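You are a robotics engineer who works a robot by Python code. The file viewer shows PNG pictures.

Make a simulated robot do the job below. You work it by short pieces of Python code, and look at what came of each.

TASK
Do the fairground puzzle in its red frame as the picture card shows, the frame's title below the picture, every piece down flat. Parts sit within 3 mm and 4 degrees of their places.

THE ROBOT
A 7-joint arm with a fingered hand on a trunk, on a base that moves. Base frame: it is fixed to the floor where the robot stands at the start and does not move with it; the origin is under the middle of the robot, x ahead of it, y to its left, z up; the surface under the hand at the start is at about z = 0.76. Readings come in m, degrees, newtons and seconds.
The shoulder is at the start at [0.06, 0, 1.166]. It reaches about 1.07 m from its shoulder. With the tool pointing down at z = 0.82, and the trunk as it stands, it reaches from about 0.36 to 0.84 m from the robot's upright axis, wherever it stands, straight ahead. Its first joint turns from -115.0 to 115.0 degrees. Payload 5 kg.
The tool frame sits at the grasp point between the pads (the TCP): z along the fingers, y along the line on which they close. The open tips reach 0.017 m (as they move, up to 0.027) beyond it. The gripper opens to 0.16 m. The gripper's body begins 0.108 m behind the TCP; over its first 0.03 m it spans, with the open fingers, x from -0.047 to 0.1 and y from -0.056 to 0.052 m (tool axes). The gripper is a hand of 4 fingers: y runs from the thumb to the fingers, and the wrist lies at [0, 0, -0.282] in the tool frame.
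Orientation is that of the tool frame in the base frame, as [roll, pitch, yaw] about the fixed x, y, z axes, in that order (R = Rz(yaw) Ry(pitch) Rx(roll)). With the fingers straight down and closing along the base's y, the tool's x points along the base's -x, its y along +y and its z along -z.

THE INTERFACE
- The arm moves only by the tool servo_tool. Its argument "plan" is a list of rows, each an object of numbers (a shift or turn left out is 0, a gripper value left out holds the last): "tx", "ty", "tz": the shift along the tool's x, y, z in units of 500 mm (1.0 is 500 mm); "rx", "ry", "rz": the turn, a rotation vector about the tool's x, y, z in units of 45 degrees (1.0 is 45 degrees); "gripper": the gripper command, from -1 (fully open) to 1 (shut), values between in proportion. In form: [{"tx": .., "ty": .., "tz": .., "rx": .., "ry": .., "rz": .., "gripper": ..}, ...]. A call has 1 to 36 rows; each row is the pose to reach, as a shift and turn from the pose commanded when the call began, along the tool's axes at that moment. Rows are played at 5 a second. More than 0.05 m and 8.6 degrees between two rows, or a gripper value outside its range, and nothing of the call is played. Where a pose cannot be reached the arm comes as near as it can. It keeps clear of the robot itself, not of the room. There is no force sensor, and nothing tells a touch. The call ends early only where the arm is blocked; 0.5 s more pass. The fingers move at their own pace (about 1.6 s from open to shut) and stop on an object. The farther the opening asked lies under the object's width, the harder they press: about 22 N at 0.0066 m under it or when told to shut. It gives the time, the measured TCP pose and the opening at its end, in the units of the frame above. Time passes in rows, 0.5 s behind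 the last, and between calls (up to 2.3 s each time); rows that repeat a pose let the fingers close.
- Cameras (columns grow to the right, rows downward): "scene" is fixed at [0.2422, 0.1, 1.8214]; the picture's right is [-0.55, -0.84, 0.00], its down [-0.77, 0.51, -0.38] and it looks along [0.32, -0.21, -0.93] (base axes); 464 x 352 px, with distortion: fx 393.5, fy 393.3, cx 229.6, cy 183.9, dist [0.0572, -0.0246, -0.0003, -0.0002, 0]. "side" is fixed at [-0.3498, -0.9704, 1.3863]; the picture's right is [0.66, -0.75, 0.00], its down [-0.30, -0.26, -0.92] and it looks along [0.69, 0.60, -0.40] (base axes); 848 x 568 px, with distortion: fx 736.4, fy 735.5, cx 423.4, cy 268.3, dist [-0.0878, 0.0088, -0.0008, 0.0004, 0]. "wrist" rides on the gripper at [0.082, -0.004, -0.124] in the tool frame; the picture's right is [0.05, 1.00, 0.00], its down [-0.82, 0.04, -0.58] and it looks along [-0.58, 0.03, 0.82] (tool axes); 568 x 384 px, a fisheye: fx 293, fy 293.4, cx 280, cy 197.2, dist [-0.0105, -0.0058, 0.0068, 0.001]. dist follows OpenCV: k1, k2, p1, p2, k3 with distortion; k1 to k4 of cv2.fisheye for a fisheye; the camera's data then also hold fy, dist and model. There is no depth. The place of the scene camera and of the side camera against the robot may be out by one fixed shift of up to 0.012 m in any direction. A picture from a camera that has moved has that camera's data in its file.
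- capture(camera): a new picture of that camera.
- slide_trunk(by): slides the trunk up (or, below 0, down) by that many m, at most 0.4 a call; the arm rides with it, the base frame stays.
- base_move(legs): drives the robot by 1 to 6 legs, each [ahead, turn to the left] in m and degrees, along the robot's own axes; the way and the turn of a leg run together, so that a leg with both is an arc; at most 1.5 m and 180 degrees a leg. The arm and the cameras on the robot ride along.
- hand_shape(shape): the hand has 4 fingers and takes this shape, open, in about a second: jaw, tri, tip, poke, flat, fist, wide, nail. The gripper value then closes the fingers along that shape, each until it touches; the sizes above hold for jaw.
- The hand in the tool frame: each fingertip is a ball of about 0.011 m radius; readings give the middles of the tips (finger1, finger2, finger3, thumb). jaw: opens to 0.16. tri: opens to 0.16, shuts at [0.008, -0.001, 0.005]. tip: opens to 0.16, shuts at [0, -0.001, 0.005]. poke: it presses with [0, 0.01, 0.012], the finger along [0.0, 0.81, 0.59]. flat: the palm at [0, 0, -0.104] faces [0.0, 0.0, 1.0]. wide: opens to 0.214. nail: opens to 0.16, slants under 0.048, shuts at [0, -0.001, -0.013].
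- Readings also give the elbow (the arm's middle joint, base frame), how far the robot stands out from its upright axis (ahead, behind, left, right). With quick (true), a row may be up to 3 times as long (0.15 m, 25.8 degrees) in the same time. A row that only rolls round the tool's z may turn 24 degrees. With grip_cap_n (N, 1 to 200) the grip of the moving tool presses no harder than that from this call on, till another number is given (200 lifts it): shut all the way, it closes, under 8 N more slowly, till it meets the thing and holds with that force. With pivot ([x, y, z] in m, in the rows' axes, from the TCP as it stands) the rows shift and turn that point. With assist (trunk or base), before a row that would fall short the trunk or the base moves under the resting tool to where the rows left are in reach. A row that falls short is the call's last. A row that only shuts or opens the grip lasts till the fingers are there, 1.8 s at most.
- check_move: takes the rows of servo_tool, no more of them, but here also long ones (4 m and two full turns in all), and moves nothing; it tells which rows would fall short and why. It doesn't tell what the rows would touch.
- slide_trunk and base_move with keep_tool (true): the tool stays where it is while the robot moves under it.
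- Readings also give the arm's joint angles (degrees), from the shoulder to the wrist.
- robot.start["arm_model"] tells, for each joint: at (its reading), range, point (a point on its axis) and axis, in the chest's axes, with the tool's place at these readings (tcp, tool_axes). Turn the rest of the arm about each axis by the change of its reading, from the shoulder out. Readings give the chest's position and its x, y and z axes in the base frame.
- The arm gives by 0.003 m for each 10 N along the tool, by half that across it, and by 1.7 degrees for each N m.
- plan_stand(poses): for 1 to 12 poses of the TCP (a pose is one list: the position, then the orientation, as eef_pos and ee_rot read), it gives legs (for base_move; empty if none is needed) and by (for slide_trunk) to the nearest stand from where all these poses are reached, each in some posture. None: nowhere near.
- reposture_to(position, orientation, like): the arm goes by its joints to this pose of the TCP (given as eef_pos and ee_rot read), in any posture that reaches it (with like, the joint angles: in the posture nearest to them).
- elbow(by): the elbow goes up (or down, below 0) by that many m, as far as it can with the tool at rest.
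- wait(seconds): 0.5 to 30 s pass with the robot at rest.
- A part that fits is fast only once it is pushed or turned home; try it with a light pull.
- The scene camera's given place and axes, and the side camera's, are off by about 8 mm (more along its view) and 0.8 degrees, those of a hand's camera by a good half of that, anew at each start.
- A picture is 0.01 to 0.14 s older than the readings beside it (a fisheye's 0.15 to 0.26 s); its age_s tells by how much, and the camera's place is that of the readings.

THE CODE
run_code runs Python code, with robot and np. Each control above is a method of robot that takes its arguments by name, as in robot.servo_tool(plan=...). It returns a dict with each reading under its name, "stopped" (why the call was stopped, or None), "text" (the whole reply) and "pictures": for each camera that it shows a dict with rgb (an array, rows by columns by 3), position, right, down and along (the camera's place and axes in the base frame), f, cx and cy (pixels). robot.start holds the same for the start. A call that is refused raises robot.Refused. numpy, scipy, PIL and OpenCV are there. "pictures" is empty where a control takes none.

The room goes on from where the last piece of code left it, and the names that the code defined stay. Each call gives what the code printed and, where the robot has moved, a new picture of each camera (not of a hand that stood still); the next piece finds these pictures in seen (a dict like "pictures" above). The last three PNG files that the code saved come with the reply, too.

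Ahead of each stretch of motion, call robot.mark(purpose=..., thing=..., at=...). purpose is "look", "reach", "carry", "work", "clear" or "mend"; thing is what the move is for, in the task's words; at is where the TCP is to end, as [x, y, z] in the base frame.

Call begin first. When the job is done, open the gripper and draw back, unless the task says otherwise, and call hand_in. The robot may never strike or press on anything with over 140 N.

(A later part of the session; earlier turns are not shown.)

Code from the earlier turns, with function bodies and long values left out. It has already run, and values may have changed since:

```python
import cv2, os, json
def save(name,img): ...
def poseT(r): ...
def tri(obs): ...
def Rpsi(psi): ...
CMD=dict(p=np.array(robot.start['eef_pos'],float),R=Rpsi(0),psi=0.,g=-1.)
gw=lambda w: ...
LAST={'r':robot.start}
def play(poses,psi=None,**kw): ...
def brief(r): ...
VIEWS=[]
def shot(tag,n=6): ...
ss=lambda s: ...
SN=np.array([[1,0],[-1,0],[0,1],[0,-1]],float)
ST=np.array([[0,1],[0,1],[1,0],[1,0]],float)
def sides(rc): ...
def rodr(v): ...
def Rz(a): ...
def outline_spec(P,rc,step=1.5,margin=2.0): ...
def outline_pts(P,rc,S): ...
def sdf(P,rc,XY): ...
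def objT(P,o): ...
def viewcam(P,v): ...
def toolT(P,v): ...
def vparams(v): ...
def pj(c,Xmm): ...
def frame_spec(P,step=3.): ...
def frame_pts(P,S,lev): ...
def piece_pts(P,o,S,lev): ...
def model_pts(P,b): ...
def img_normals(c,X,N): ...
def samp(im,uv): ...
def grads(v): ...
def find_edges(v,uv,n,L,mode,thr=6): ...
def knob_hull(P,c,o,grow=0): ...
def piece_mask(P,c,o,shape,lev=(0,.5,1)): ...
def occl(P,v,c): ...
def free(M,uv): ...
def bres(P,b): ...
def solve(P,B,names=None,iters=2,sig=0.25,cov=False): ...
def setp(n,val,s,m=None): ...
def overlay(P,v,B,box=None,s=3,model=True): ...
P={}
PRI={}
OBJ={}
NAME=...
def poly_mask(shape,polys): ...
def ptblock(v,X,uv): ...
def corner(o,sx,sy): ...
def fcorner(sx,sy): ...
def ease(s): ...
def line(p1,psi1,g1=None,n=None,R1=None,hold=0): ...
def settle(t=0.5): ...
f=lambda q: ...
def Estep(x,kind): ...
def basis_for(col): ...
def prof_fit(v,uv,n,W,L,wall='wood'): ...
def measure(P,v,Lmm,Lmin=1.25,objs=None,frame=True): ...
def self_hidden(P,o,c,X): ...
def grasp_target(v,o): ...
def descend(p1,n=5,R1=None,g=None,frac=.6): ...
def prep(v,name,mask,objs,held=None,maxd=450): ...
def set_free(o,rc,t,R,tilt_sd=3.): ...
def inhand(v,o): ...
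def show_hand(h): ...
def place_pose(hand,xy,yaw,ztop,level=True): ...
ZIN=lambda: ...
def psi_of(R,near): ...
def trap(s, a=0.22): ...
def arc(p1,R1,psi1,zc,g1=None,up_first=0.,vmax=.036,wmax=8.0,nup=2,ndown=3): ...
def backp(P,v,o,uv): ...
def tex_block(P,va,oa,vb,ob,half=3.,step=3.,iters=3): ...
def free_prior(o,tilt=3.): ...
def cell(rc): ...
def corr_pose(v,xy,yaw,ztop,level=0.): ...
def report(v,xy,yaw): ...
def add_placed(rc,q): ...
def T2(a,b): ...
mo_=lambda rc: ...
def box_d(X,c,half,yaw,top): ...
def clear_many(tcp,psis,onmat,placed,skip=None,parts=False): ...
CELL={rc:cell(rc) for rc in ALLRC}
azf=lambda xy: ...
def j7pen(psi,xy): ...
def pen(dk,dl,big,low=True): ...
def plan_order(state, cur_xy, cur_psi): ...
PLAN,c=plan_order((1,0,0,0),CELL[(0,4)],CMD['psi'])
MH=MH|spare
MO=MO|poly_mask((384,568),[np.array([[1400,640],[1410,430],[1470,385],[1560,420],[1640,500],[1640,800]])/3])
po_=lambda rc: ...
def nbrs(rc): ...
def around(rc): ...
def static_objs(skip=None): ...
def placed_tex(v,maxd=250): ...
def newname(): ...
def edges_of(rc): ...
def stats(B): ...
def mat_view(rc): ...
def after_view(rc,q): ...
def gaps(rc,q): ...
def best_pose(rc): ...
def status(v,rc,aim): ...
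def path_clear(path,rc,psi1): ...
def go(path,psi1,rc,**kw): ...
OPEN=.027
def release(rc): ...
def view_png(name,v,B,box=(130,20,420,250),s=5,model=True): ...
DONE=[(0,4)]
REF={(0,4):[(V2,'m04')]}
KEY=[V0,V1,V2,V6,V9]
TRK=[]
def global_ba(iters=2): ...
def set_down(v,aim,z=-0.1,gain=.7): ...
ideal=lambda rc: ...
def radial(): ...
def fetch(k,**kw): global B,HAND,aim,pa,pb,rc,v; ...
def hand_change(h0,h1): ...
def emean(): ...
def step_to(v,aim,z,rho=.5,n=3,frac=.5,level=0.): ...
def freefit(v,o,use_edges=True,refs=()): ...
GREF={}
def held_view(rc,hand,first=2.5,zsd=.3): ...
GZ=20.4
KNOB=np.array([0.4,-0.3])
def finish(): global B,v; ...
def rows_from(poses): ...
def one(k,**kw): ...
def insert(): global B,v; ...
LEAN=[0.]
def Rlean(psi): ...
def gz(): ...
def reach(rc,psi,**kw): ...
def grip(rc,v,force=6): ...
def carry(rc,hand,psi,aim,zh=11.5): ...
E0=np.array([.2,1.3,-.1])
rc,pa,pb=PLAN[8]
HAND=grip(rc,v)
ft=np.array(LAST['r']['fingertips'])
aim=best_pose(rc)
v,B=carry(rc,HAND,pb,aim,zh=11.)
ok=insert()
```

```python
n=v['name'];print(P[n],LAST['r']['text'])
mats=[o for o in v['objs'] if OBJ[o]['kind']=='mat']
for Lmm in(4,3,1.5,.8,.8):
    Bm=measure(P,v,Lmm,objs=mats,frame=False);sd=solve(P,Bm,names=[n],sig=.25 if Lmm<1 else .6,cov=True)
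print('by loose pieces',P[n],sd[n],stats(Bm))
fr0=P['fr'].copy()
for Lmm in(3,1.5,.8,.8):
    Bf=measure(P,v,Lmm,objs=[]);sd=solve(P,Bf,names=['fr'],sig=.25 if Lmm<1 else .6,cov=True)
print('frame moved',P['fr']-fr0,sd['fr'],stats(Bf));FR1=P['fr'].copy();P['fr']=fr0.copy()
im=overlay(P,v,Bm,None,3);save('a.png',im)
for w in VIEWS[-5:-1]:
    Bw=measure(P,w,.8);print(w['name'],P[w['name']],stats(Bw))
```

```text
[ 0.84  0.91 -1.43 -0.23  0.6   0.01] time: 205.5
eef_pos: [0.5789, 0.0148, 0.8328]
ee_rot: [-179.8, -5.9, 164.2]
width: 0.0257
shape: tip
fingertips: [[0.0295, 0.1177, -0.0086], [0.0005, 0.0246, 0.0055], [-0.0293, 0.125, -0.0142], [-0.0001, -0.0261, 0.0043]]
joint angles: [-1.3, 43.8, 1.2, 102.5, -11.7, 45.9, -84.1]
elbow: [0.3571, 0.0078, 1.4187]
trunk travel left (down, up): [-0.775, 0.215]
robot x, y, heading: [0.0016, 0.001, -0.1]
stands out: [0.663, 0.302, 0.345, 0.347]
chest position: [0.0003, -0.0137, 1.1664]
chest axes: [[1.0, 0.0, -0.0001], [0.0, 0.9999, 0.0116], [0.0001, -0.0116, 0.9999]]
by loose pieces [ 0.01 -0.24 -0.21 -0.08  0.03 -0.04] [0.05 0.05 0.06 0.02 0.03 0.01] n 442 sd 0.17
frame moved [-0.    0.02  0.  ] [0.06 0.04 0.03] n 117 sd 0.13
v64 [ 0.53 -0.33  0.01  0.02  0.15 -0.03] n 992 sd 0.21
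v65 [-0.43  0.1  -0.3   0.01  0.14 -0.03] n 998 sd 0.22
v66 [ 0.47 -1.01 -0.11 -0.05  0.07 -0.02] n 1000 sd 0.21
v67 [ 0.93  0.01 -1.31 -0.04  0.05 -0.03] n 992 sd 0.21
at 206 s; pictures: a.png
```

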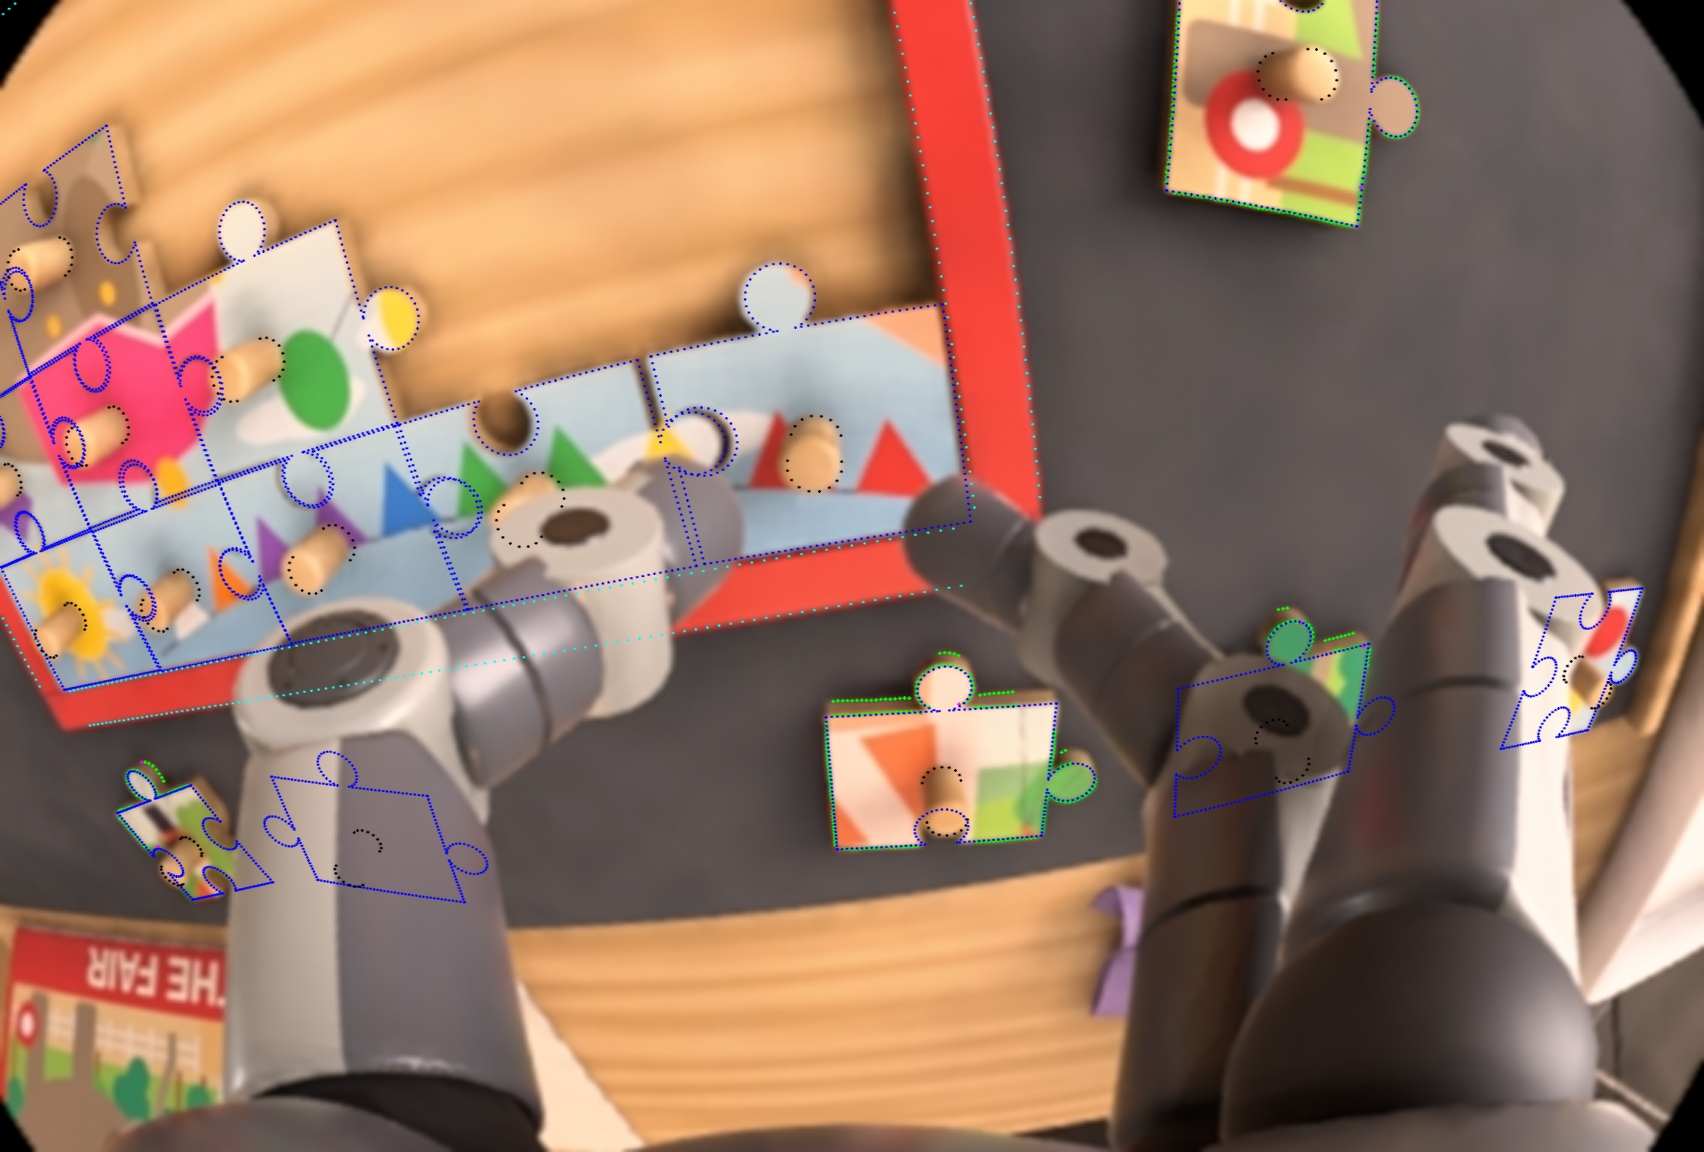

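```python
def view_first(v):
    n=v['name'];mats=[o for o in v['objs'] if OBJ[o]['kind']=='mat']
    for Lmm in(2.5,1.2):
        solve(P,measure(P,v,Lmm,objs=mats),names=[n],sig=.4)
def loosen(v,sd=.45):
    pl=[po_(x) for x in DONE if po_(x) in v['objs']];old={o:P[o].copy() for o in pl}
    for o in pl: PRI[o]=(P[o].copy(),np.array([sd,sd,1e-4,sd,1e-4,1e-4]))
    return pl,old
def merge(pl,old,sd,skip=None,trust=.22):
    out={}
    for o in pl:
        if o not in sd or o==skip: continue
        d=(P[o]-old[o]);s=np.hypot(2.5*sd[o],.12);k=trust**2/(trust**2+s**2)
        k=np.where((np.abs(d)>.45)&(s<.3),.9,k);P[o]=old[o]+k*d
        if np.abs(d[[0,1,3]]).max()>.3: out[o]=np.round((k*d)[[0,1,3]],2).tolist()
    return out
def after_view(rc,q,v=None):
    if v is None:
        v=shot('after%d%d'%rc,8);n=newname();o=add_placed(rc,q)
        if rc not in DONE: DONE.append(rc)
        prep(v,n,MO,static_objs());KEY.append(v)
    n=v['name'];o=po_(rc);REF[rc]=REF[rc][:1];PRI[n]=(np.zeros(6),np.array([.7,.7,.7,.12,.12,.12]))
    view_first(v);pl,old=loosen(v,.7);PRI[o]=(P[o].copy(),np.array([2,2,1e-4,2,1e-4,1e-4]))
    for Lmm in(2.5,1.5,.8,.8):
        B=measure(P,v,Lmm)+placed_tex(v,290);sd=solve(P,B,names=pl+([n] if Lmm<1 else []),sig=.25 if Lmm<1 else .5,cov=True)
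    st=stats(B);mv=merge(pl,old,sd,o)
    flat=P[o].copy();pr=PRI[o];PRI[o]=(flat.copy(),np.array([2,2,3,2,5,5.]))
    for it in range(3):
        Bf=measure(P,v,.8,objs=[o],frame=False)+tex_block(P,*REF[rc][0],v,o);sd=solve(P,Bf,names=[o],cov=True)
    fr=P[o].copy();P[o]=flat;PRI[o]=pr
    print(n,st,'view',P[n][:3],'laid: off',flat[:2]-CELL[rc],'yaw %.2f'%(flat[3]-P['fr'][2]),'| free fit dz,tilts',fr[[2,4,5]],'+-',sd[o][[2,4,5]],'| moved',mv)
    a='a'+n;OBJ[a]=dict(OBJ[o]);setp(a,flat,pr[1]);va=dict(v);va['objs']=[a if x==o else x for x in v['objs']];REF[rc]=REF[rc][:1]+[(va,a)]
    return v,B
def held_view(rc,hand,first=2.5,zsd=.3):
    v=shot('held%d%d'%rc,8);n=newname();o='h'+n;objs=static_objs(rc)
    prep(v,n,MH,objs);PRI[n]=(np.zeros(6),np.array([.7,.7,.7,.12,.12,.12]));t,R=toolT(P,v);set_free(o,rc,t+R@hand[0],R@hand[1]);v['objs']=objs+[o];v['held']=o
    view_first(v);t,R=toolT(P,v);set_free(o,rc,t+R@hand[0],R@hand[1]);pl,old=loosen(v,.35)
    for Lmm in(first,1.5,.8,.8):
        B=measure(P,v,Lmm);low=P[o][2]-ZIN()<7.5 and np.linalg.norm(P[o][:2]-CELL[rc])<10
        for b in B:
            if b['o']==o: b['w']=b['w']*(.3 if low else .5)
        if Lmm<2: B+=placed_tex(v)
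        if Lmm<2 or first<3:
            for va,oa in REF[rc][:1]+[GREF[rc]]: B+=tex_block(P,va,oa,v,o)
        B.append(dict(fn=lambda P:inhand(v,o)[0][2:3]-hand[0][2],w=np.array([1/zsd]),par=[n,o]))
        sd=solve(P,B,names=[o]+([n]+pl if Lmm<2 else []),sig=.25 if Lmm<1 else .5,cov=True)
    mv=merge(pl,old,sd,trust=.15)
    if mv: print('   moved',mv)
    v['sd']=sd[o];v['sdv']=sd[n];return v,B
def table():
    for r_ in range(4): print('  '.join('%5.2f %5.2f %5.2f |'%tuple(P[po_((r_,c_))][[0,1,3]]-ideal((r_,c_))) if (r_,c_) in DONE else ' '*18+'|' for c_ in range(5)))
table()
v,B=after_view((0,0),None,v);table();view_png('c.png',v,B,(0,20,380,260),4)
```

```text
-0.72 -0.18 -0.69 |  -0.76 -1.91  0.47 |  -0.42 -0.14  0.03 |   0.11  0.59  0.27 |  -0.23  0.56 -0.03 |
                  |                    |  -0.23 -0.30 -0.15 |  -0.44 -0.06  0.08 |   0.11  0.14  0.52 |
                  |                    |                    |  -0.40 -0.36 -0.20 |   0.27  0.23  0.09 |
                  |                    |                    |                    |                    |
v68 n 922 sd 0.17 view [ 0.05 -0.3  -0.17] laid: off [-0.72 -1.28] yaw -0.75 | free fit dz,tilts [-0.25 -0.19 -0.07] +- [0.26 0.42 0.41] | moved {'p03': [-0.24, -1.83, -0.03], 'p02': [-0.15, -2.0, 0.18], 'p13': [0.13, -1.0, 0.02], 'p12': [-0.07, -0.79, -0.69], 'p01': [-0.11, -1.36, -0.1], 'p23': [0.02, 0.02, -0.17]}
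-0.72 -1.28 -0.75 |  -0.88 -3.27  0.37 |  -0.58 -2.15  0.21 |  -0.13 -1.25  0.24 |  -0.23  0.56 -0.03 |
                  |                    |  -0.30 -1.09 -0.84 |  -0.31 -1.06  0.10 |   0.11  0.14  0.52 |
                  |                    |                    |  -0.38 -0.33 -0.37 |   0.27  0.23  0.09 |
                  |                    |                    |                    |                    |
at 206 s; pictures: c.png
```

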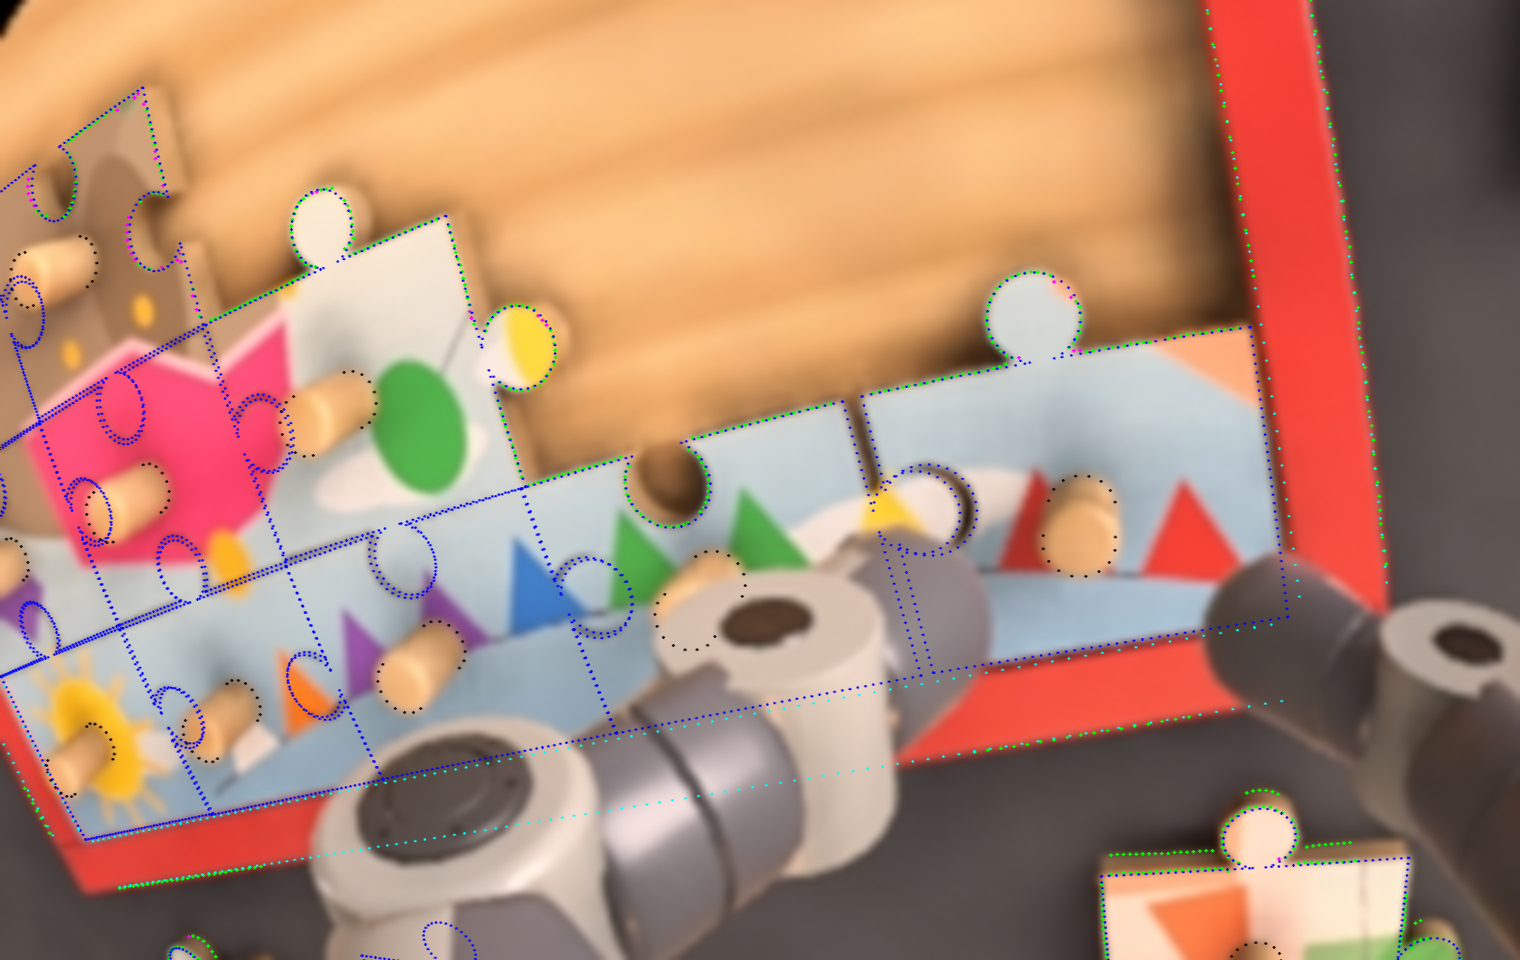

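```python
def survey(mask,tag='survey',big=None,shift=None,maxd=290):
    v=shot(tag,8);n=newname();prep(v,n,mask,static_objs());PRI[n]=(np.zeros(6),np.array([.7,.7,.7,.12,.12,.12]))
    view_first(v)
    if shift:
        for o,d in shift.items(): P[o][:2]+=d
    pl,old=loosen(v,1.)
    for Lmm in(2.5,1.5,1.,.8,.8):
        B=measure(P,v,Lmm)+placed_tex(v,maxd);sd=solve(P,B,names=pl+([n] if Lmm<1 else []),sig=.25 if Lmm<1 else .5,cov=True)
    print(n,stats(B),'view',P[n][:3],'moved',merge(pl,old,sd,trust=.3));return v,B
def release(rc,purpose='clear'):
    p1=CMD['p'].copy();R=CMD['R'];robot.mark(purpose=purpose,thing=NAME[rc]+' piece',at=[float(x) for x in p1+[0,0,.036]])
    r=play([(p1,R,gw(.018)),(p1+[0,0,.003],R,gw(.018))]+[(p1+[0,0,z],R,gw(w)) for z,w in((.009,.018),(.019,.023),(.029,OPEN),(.035,OPEN),(.036,OPEN))]);r=settle();return r
def set_down(v,aim,z=None,gain=.7):
    if z is None: z=float(np.clip(20.8-inhand(v,v['held'])[0][2],0,.8))
    q=P[v['held']];a=q[[0,1,3]]+gain*(aim-q[[0,1,3]]);p1,R1=corr_pose(v,a[:2],a[2],ZIN()+z)
    r=play(descend(p1,2,R1,frac=.5),psi=psi_of(R1,CMD['psi']));assert not r['stopped'];return np.r_[a[:2],0,a[2]]
def reach_placed(rc,psi):
    k,_=objT(P,po_(rc));R=Rpsi(psi);p=(k-R@np.r_[KNOB,20.9])*1e-3
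    robot.mark(purpose='mend',thing=NAME[rc]+' piece',at=[float(x) for x in p])
    print('clear',path_clear([(p,R,None)],rc,psi))
    go(arc(p+[0,0,.026]-E0*[.001,.001,0],R,psi,.836,nup=0,ndown=1),psi,rc);settle();return survey(MO)
rc=(0,2);v,B=reach_placed(rc,-3.);table();view_png('a.png',v,B,(0,20,568,280),3)
```

```text
clear (np.float64(16.83277917044861), np.float64(5.360462617169901), np.float64(140.77220676098273))
v69 n 675 sd 0.16 view [ 0.19 -0.67 -0.34] moved {'p04': [0.15, -1.21, 0.15], 'p03': [-0.09, -0.28, -0.01], 'p02': [-0.14, -0.29, 0.01], 'p14': [0.17, -0.26, -0.18], 'p24': [0.14, 0.01, 0.04]}
-0.72 -1.30 -0.70 |  -0.94 -3.39  0.30 |  -0.71 -2.44  0.23 |  -0.22 -1.53  0.23 |  -0.08 -0.65  0.12 |
                  |                    |  -0.35 -1.19 -1.02 |  -0.24 -0.98 -0.11 |   0.28 -0.12  0.35 |
                  |                    |                    |  -0.21 -0.32 -0.32 |   0.41  0.24  0.13 |
                  |                    |                    |                    |                    |
at 208 s; pictures: scene, wrist, side, a.png
```

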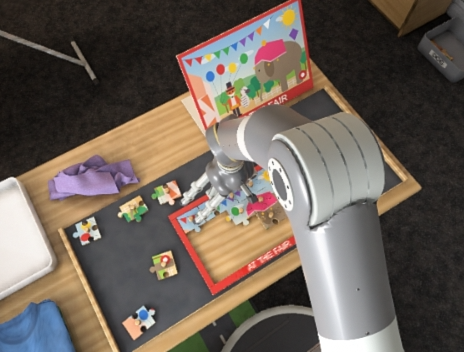

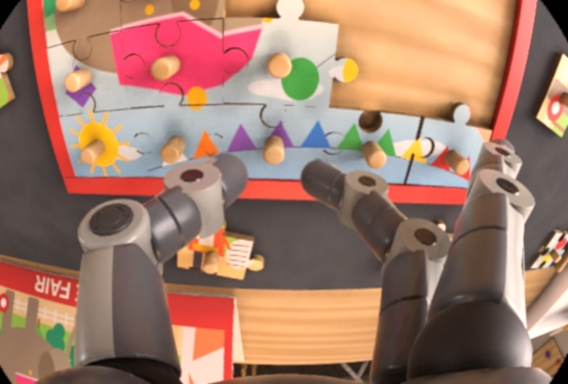

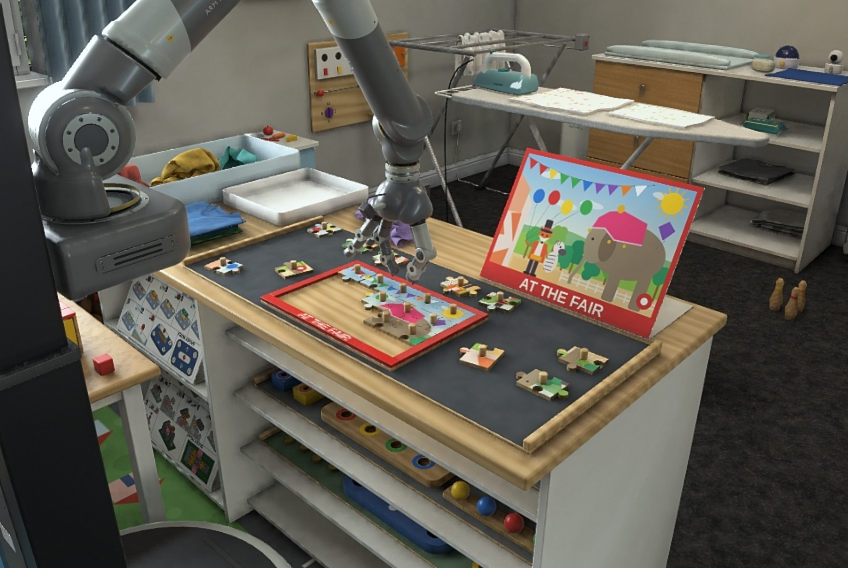

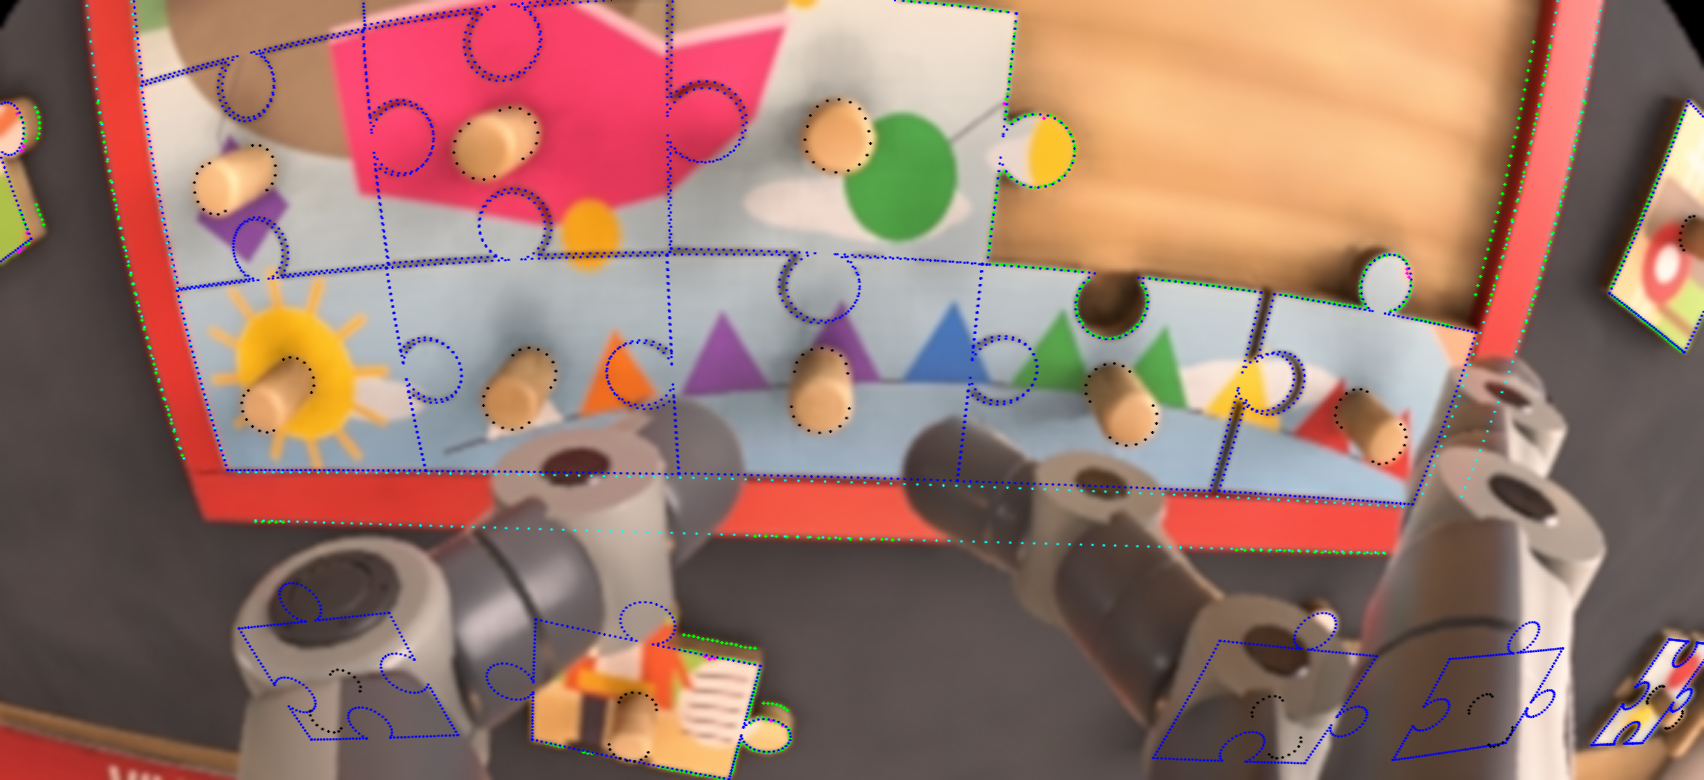

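```python
def grip_placed(rc,v):
    t,R=toolT(P,v);k,Q=objT(P,po_(rc));d=k-(t+R@np.r_[KNOB,20.9]);e=t-v['cmd']['p']*1e3
    p1=CMD['p']+(d+.4*(e-E0))*1e-3
    r=play(descend(p1,5)+[(p1,CMD['R'],gw(.018)),(p1,CMD['R'],1.),(p1,CMD['R'],1.),(p1,CMD['R'],1.)],grip_cap_n=6);assert not r['stopped']
    print(r['width'],r['fingertips']);return survey(MH,'mendgrip')
def slide(rc,v,tgt,n=3):
    o=po_(rc);q=P[o];d=np.r_[tgt[:2]-q[:2],0];dR=Rz(tgt[2]-q[3]);t,R=toolT(P,v);k,_=objT(P,o)
    p1=CMD['p']+(d+dR@(t-k)-(t-k))*1e-3;R1=dR@CMD['R']
    r=play(descend(p1,n,R1,frac=1.),psi=psi_of(R1,CMD['psi']));settle();return survey(MH,'mend',shift={o:d[:2]})
v,B=grip_placed(rc,v);print(show_hand(inhand(v,'p02')));table()
v,B=slide(rc,v,ideal(rc)+[.1,.8,0]);print(show_hand(inhand(v,'p02')));table();view_png('a.png',v,B,(0,20,568,280),3)
```

```text
0.0166 [[0.0299, 0.1013, 0.0006], [-0.0012, 0.0147, 0.0043], [-0.03, 0.1054, -0.0008], [-0.0004, -0.0175, 0.0036]]
v70 n 505 sd 0.16 view [-0.08 -1.13 -0.66] moved {}
in hand: at [ 1.55 -0.19 20.06] normal(deg) [0.14 0.16] yaw -178.95
-0.69 -1.30 -0.70 |  -0.96 -3.30  0.28 |  -0.76 -2.52  0.26 |  -0.24 -1.60  0.13 |  -0.03 -0.77  0.17 |
                  |                    |  -0.38 -1.24 -1.03 |  -0.20 -0.93 -0.19 |   0.37 -0.21  0.27 |
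                  |                    |                    |  -0.11 -0.34 -0.28 |   0.41  0.24  0.13 |
                  |                    |                    |                    |                    |
v71 n 509 sd 0.18 view [-0.24 -0.59  0.36] moved {'p03': [-0.21, 0.12, -0.09], 'p02': [-0.96, 0.05, 0.12], 'p12': [-0.28, 0.53, 1.88], 'p01': [-0.17, 2.93, 0.18]}
in hand: at [ 1.67 -0.56 20.28] normal(deg) [0.16 0.15] yaw -178.81
-0.69 -1.30 -0.70 |  -1.13 -0.37  0.46 |  -0.86  0.85  0.38 |  -0.45 -1.48  0.04 |  -0.06 -0.78  0.22 |
                  |                    |  -0.66 -0.72  0.85 |  -0.30 -0.92 -0.03 |   0.38 -0.25  0.26 |
                  |                    |                    |  -0.10 -0.33 -0.29 |   0.41  0.24  0.13 |
                  |                    |                    |                    |                    |
at 212 s; pictures: scene, wrist, side, a.png
```

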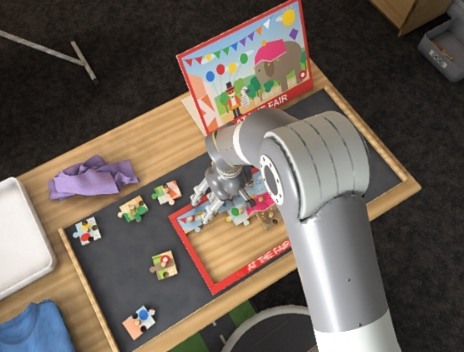

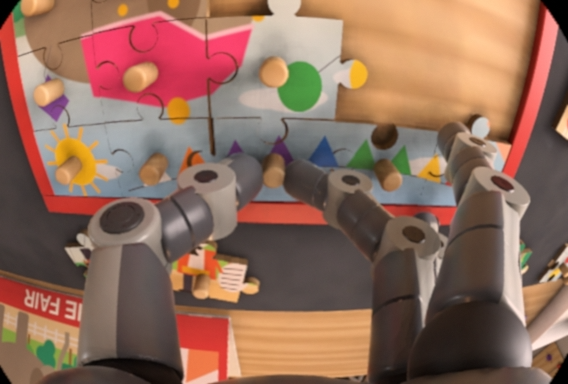

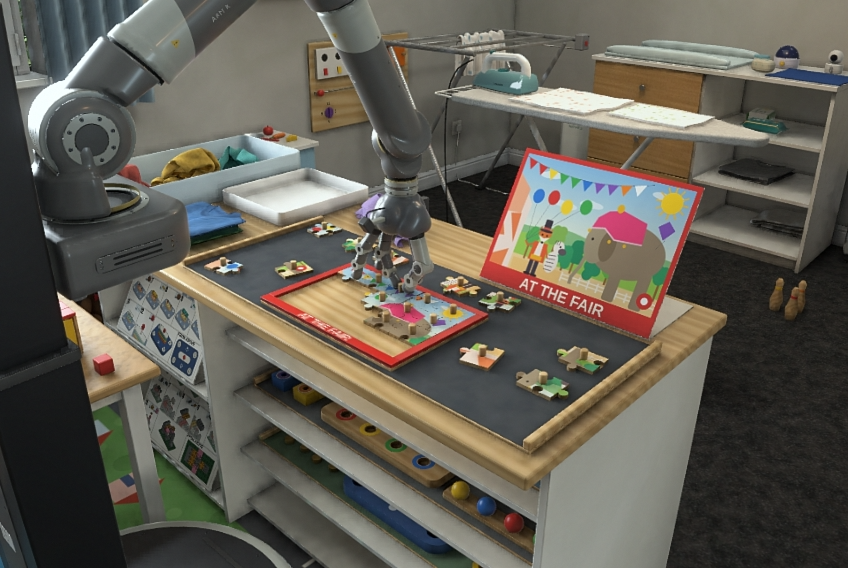

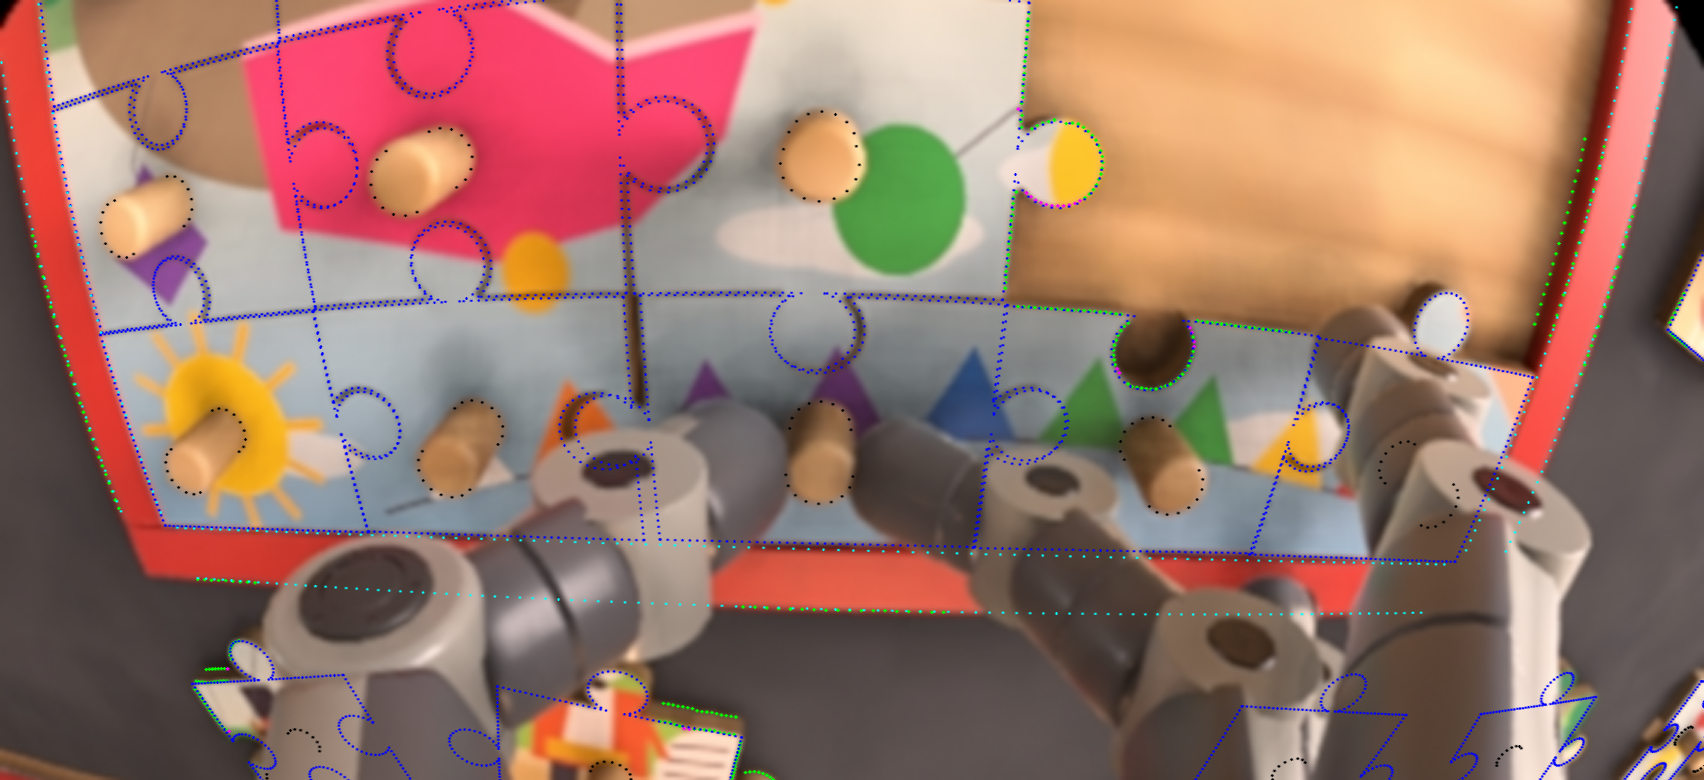

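```python
o='p02';tgt=ideal(rc)+[.5,.05,0];q=P[o];d=np.r_[tgt[:2]-q[:2],.4];dR=Rz(tgt[2]-q[3])
r=play(descend(CMD['p']+d*1e-3,2,dR@CMD['R'],frac=1.),psi=psi_of(dR@CMD['R'],CMD['psi']));settle()
v,B=survey(MH,'mend',shift={o:d[:2]});table()
release(rc);v,B=survey(MO);table();view_png('a.png',v,B,(0,20,568,280),3)
print(PLAN[9]);best_pose((1,1))
```

```text
v72 n 505 sd 0.16 view [-0.76 -0.18  0.66] moved {'p03': [0.45, 0.17, -0.78], 'p12': [0.03, 0.07, 0.28], 'p01': [0.26, 0.23, 0.3]}
-0.68 -1.29 -0.71 |  -0.87 -0.14  0.76 |   0.46  0.16  0.36 |  -0.00 -1.30 -0.75 |  -0.04 -0.78  0.23 |
                  |                    |  -0.64 -0.65  1.13 |  -0.29 -0.92  0.02 |   0.42 -0.26  0.26 |
                  |                    |                    |  -0.07 -0.34 -0.26 |   0.41  0.24  0.13 |
                  |                    |                    |                    |                    |
v73 n 749 sd 0.17 view [ 0.81 -1.25 -1.13] moved {'p24': [-0.01, 0.05, 0.08], 'p12': [0.04, 0.28, 0.43], 'p00': [-0.09, 0.61, 0.62]}
-0.77 -0.67 -0.09 |  -0.82 -0.11  0.85 |   0.24  0.28  0.30 |  -0.20 -1.13 -0.59 |  -0.17 -0.74  0.20 |
                  |                    |  -0.59 -0.37  1.57 |  -0.36 -0.91 -0.02 |   0.30 -0.19  0.22 |
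                  |                    |                    |  -0.19 -0.28 -0.26 |   0.39  0.30  0.20 |
                  |                    |                    |                    |                    |
((1, 1), np.float64(3.0), np.float64(-80.45800012259532))
aim [-0.96 -0.11 -0.4 ] least gap there 0.10
at 215 s; pictures: scene, wrist, side, a.png
```

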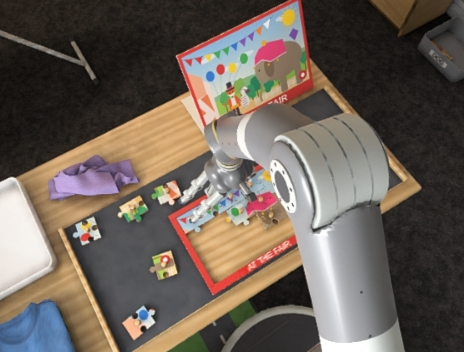

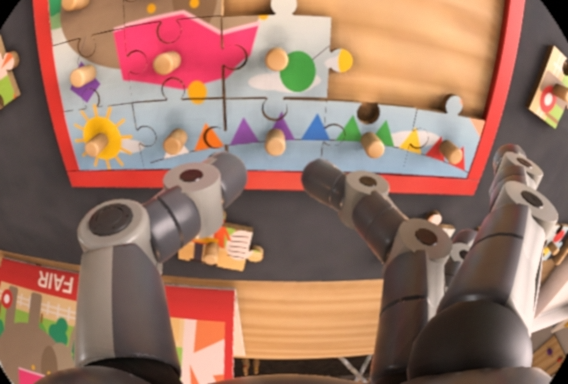

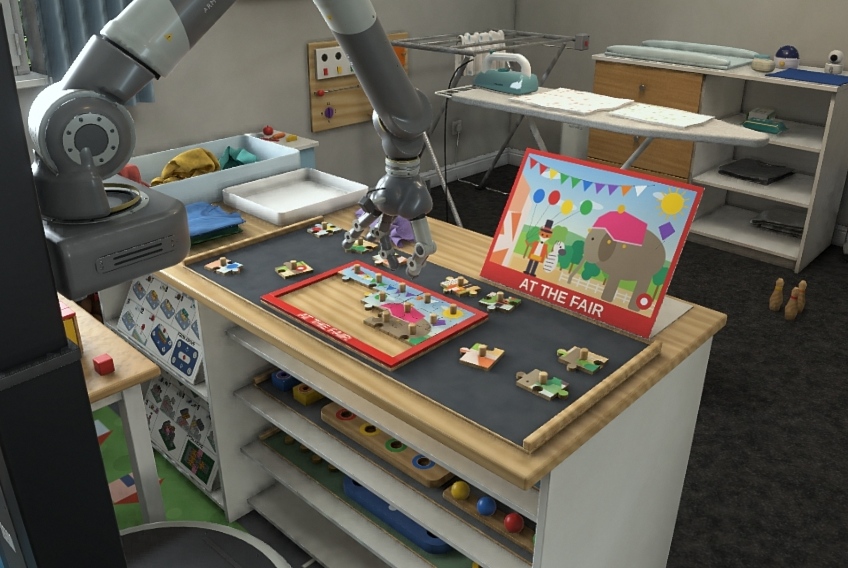

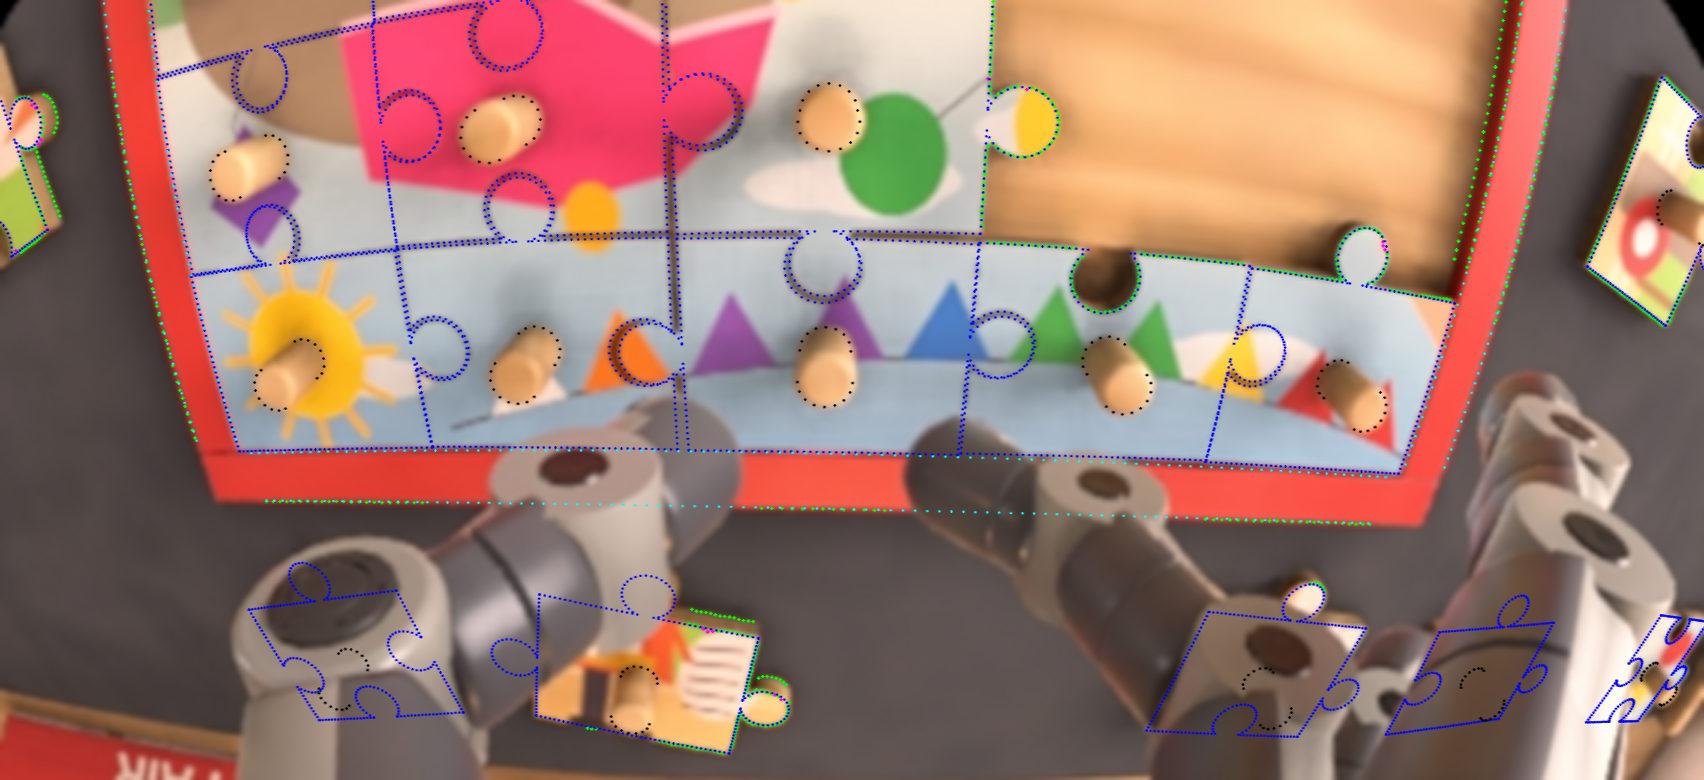

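```python
def sdf_fit(rc,XY,ext=1.0):
    w,h,g,t,r0,d0=P['dim'];q=np.abs(XY)-np.array([h/2-g/2,w/2-g/2])
    D=np.linalg.norm(np.maximum(q,0),axis=-1)+np.minimum(q.max(-1),0)
    for k,(e,s) in enumerate(sides(rc)):
        if not s: continue
        o,dr,dd=P[e];c=SN[k]*((h if k<2 else w)/2+s*(d0+dd))+ST[k]*o;Y=XY-c
        if s<0: Y=Y-np.clip(Y@SN[k],0,ext)[:,None]*SN[k]
        dc=np.linalg.norm(Y,axis=-1)-(r0+dr-s*g/2)
        D=np.minimum(D,dc) if s>0 else np.maximum(D,-dc)
    return D
def gaps(rc,q):
    S=outline_spec(P,rc,1.,.05);X,_=outline_pts(P,rc,S)
    m=(S[:,1]<0)&(np.abs(S[:,2])>np.pi/2);X[m,:2]+=SN[S[m,0].astype(int)]*1.0;keep=~m|(np.abs(S[:,2])<np.radians(128))
    for k,(e,s) in enumerate(sides(rc)):
        if s<0: keep&=~((S[:,0]==k)&(S[:,1]==0)&(np.abs(S[:,2]-P[e][0])<6.3))
    X=X[keep]@Rz(q[2]).T+[q[0],q[1],0];D=[]
    for x in around(rc):
        t,R=objT(P,po_(x));d=sdf_fit(x,((X-t)@R)[:,:2])+.12;D.append(d[d<3])
    Y=(X-[*P['fr'][:2],0])@Rz(P['fr'][2]);d=np.minimum(P['fd'][1]/2-np.abs(Y[:,0]),P['fd'][0]/2-np.abs(Y[:,1]));D.append(d[d<3])
    return np.concatenate(D)
def best_pose(rc,lam=.12,quiet=False):
    from scipy.optimize import minimize
    q0=np.r_[CELL[rc],P['fr'][2]]
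    f=lambda d:.1*np.log(np.exp(-gaps(rc,q0+d)/.1).sum())+lam*(d[0]**2+d[1]**2+(.7*d[2])**2)
    d=minimize(f,np.zeros(3),method='Nelder-Mead',options=dict(xatol=.01,fatol=1e-4,initial_simplex=np.vstack([np.zeros(3),np.eye(3)*.3]))).x
    if not quiet: print('aim',d,'least gap there %.2f'%gaps(rc,q0+d).min())
    return q0+d
def insert():
    global v,B,aim
    for it in range(4):
        aim=best_pose(rc,quiet=it>0)
        q=P[v['held']];off=q[[0,1,3]]-aim;z=q[2]-ZIN();tl=np.radians(np.hypot(q[4],q[5]))*42;size=np.sqrt(off[0]**2+off[1]**2+(.6*off[2])**2);h0=inhand(v,v['held'])
        lev=1. if tl>1.2 else 0.
        if size<(.6 if z>9.6 else 1.0) and not lev:
            step_to(v,aim+.1*off,2.8,rho=.75,n=3 if z<9.6 else 4,frac=.25);v,B=held_view(rc,h0,first=2,zsd=.6);status(v,rc,aim)
            ch=hand_change(h0,inhand(v,v['held']));ok=P[v['held']][2]-ZIN()<4.3 and ch[1]<2.;print('  in' if ok else '  NOT IN',np.round(ch,2));return ok
        step_to(v,aim+.1*off,7.9+(.4 if lev else tl),rho=.55,level=lev);v,B=held_view(rc,h0,first=1.5);status(v,rc,aim)
    return False
def finish():
    global v,B
    tgt=.15*aim+.85*ideal(rc);de=.3*(TRK[-1][3]-emean());h0=inhand(v,v['held'])
    q=set_down(v,tgt+de[[0,1,5]],gain=.95);settle()
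    v,B=held_view(rc,h0,first=2,zsd=.6);status(v,rc,ideal(rc));q=P[v['held']].copy()
    release(rc);v,B=after_view(rc,q);view_png('c.png',v,B);table()
GZ=20.6
one(9)
```

```text
== (1, 1) red and yellow balloons
t 219.6 err mm [ 0.2  2.3 -0.9] rot err [-0.11  0.19 -0.4 ] w 0.027 j [-21.1, 64.1, 3.1, 62.5, -21.3, 63.1, -84.8] chest [0.0001, -0.0137, 1.169] base [0.0016, 0.001, -0.1]
v74 n 596 sd 0.18 view corr [-0.43 -0.78  1.14] piece [709.11 259.53  81.18] moved by [ 0.07  0.27 -0.02]
v75 gripped 0.0143 [0.0008, 0.0138, 0.0048] [-0.0004, -0.0178, 0.0026] n 495 sd 0.20 pushed [ 0.26  2.25 -0.46] in hand: at [ 0.52 -1.09 23.02] normal(deg) [0.14 0.95] yaw -102.50
aim [-1.22  0.13 -0.39] least gap there 0.56
t 227.1 err mm [ 0.5  1.4 -0.5] rot err [-0.25  0.26 -0.2 ] w 0.0109 j [-6.2, 40.1, -12.1, 117.6, 10.2, 27.8, -35.8] chest [-0.0, -0.0143, 1.1677] base [0.0016, 0.001, -0.1]
[[0.0298, 0.1093, -0.0041], [-0.0004, 0.0147, 0.0059], [-0.0302, 0.1095, -0.0038], [0.0, -0.0176, 0.0036]]
   moved {'p12': [-0.03, -0.1, 0.05], 'p01': [-0.02, -0.14, 0.01], 'p00': [-0.04, -0.13, 0.04]}
v76 off [-0.47 -0.3  -1.16] z 10.15 tilt [-0.84  3.67] gap -0.15 | true-cmd [ 0.02  1.   -0.46 -0.13  0.26 -0.05] | in hand: at [ 0.61 -1.26 23.52] normal(deg) [0.12 3.48] yaw -103.61 sd [0.07 0.2  0.26] [0.06]
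aim [-1.23  0.05 -0.45] least gap there 0.53
   moved {'p12': [-0.03, -0.1, 0.05]}
v77 off [ 0.04 -0.25 -0.16] z 7.59 tilt [ 0.22 -0.34] gap 0.30 | true-cmd [ 0.05  0.95 -0.66 -0.02  0.13 -0.18] | in hand: at [ 0.49 -1.25 23.84] normal(deg) [0.05 3.25] yaw -103.52 sd [0.08 0.19 0.23] [0.06]
v78 off [ 0.05 -0.44  0.1 ] z 2.76 tilt [ 0.19 -0.8 ] gap 0.26 | true-cmd [ 0.04  0.69 -0.26  0.01  0.15 -0.2 ] | in hand: at [ 0.37 -1.22 24.16] normal(deg) [0.2  2.79] yaw -103.35 sd [0.1  0.29 0.29] [0.06]
  in [0.34 0.48]
   moved {'p23': [-0.13, -0.1, -0.06]}
v79 off [-0.99 -0.48  0.15] z -0.08 tilt [ 0.26 -0.89] gap 0.07 | true-cmd [-0.72  0.37 -0.24  0.08  0.1   0.05] | in hand: at [ 0.33 -1.23 24.26] normal(deg) [0.21 2.75] yaw -103.31 sd [0.1  0.29 0.29] [0.06]
v80 n 1000 sd 0.20 view [-0.13 -0.6  -0.05] laid: off [-1.08 -0.23] yaw 0.01 | free fit dz,tilts [-0.34  0.15  0.95] +- [0.19 0.25 0.27] | moved {'p03': [0.1, -0.25, 0.89], 'p02': [-0.12, 0.02, 0.06], 'p13': [-0.01, -0.64, 0.92]}
-0.90 -0.99 -0.03 |  -0.96 -0.39  0.76 |   0.03  0.04  0.45 |  -0.10 -1.37  0.30 |  -0.17 -0.74  0.20 |
                  |  -1.08 -0.23  0.01 |  -0.67 -0.73  1.61 |  -0.37 -1.56  0.90 |   0.30 -0.19  0.22 |
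                  |                    |                    |  -0.44 -0.44 -0.36 |   0.39  0.30  0.20 |
                  |                    |                    |                    |                    |
at 234 s; pictures: scene, wrist, side, c.png
```

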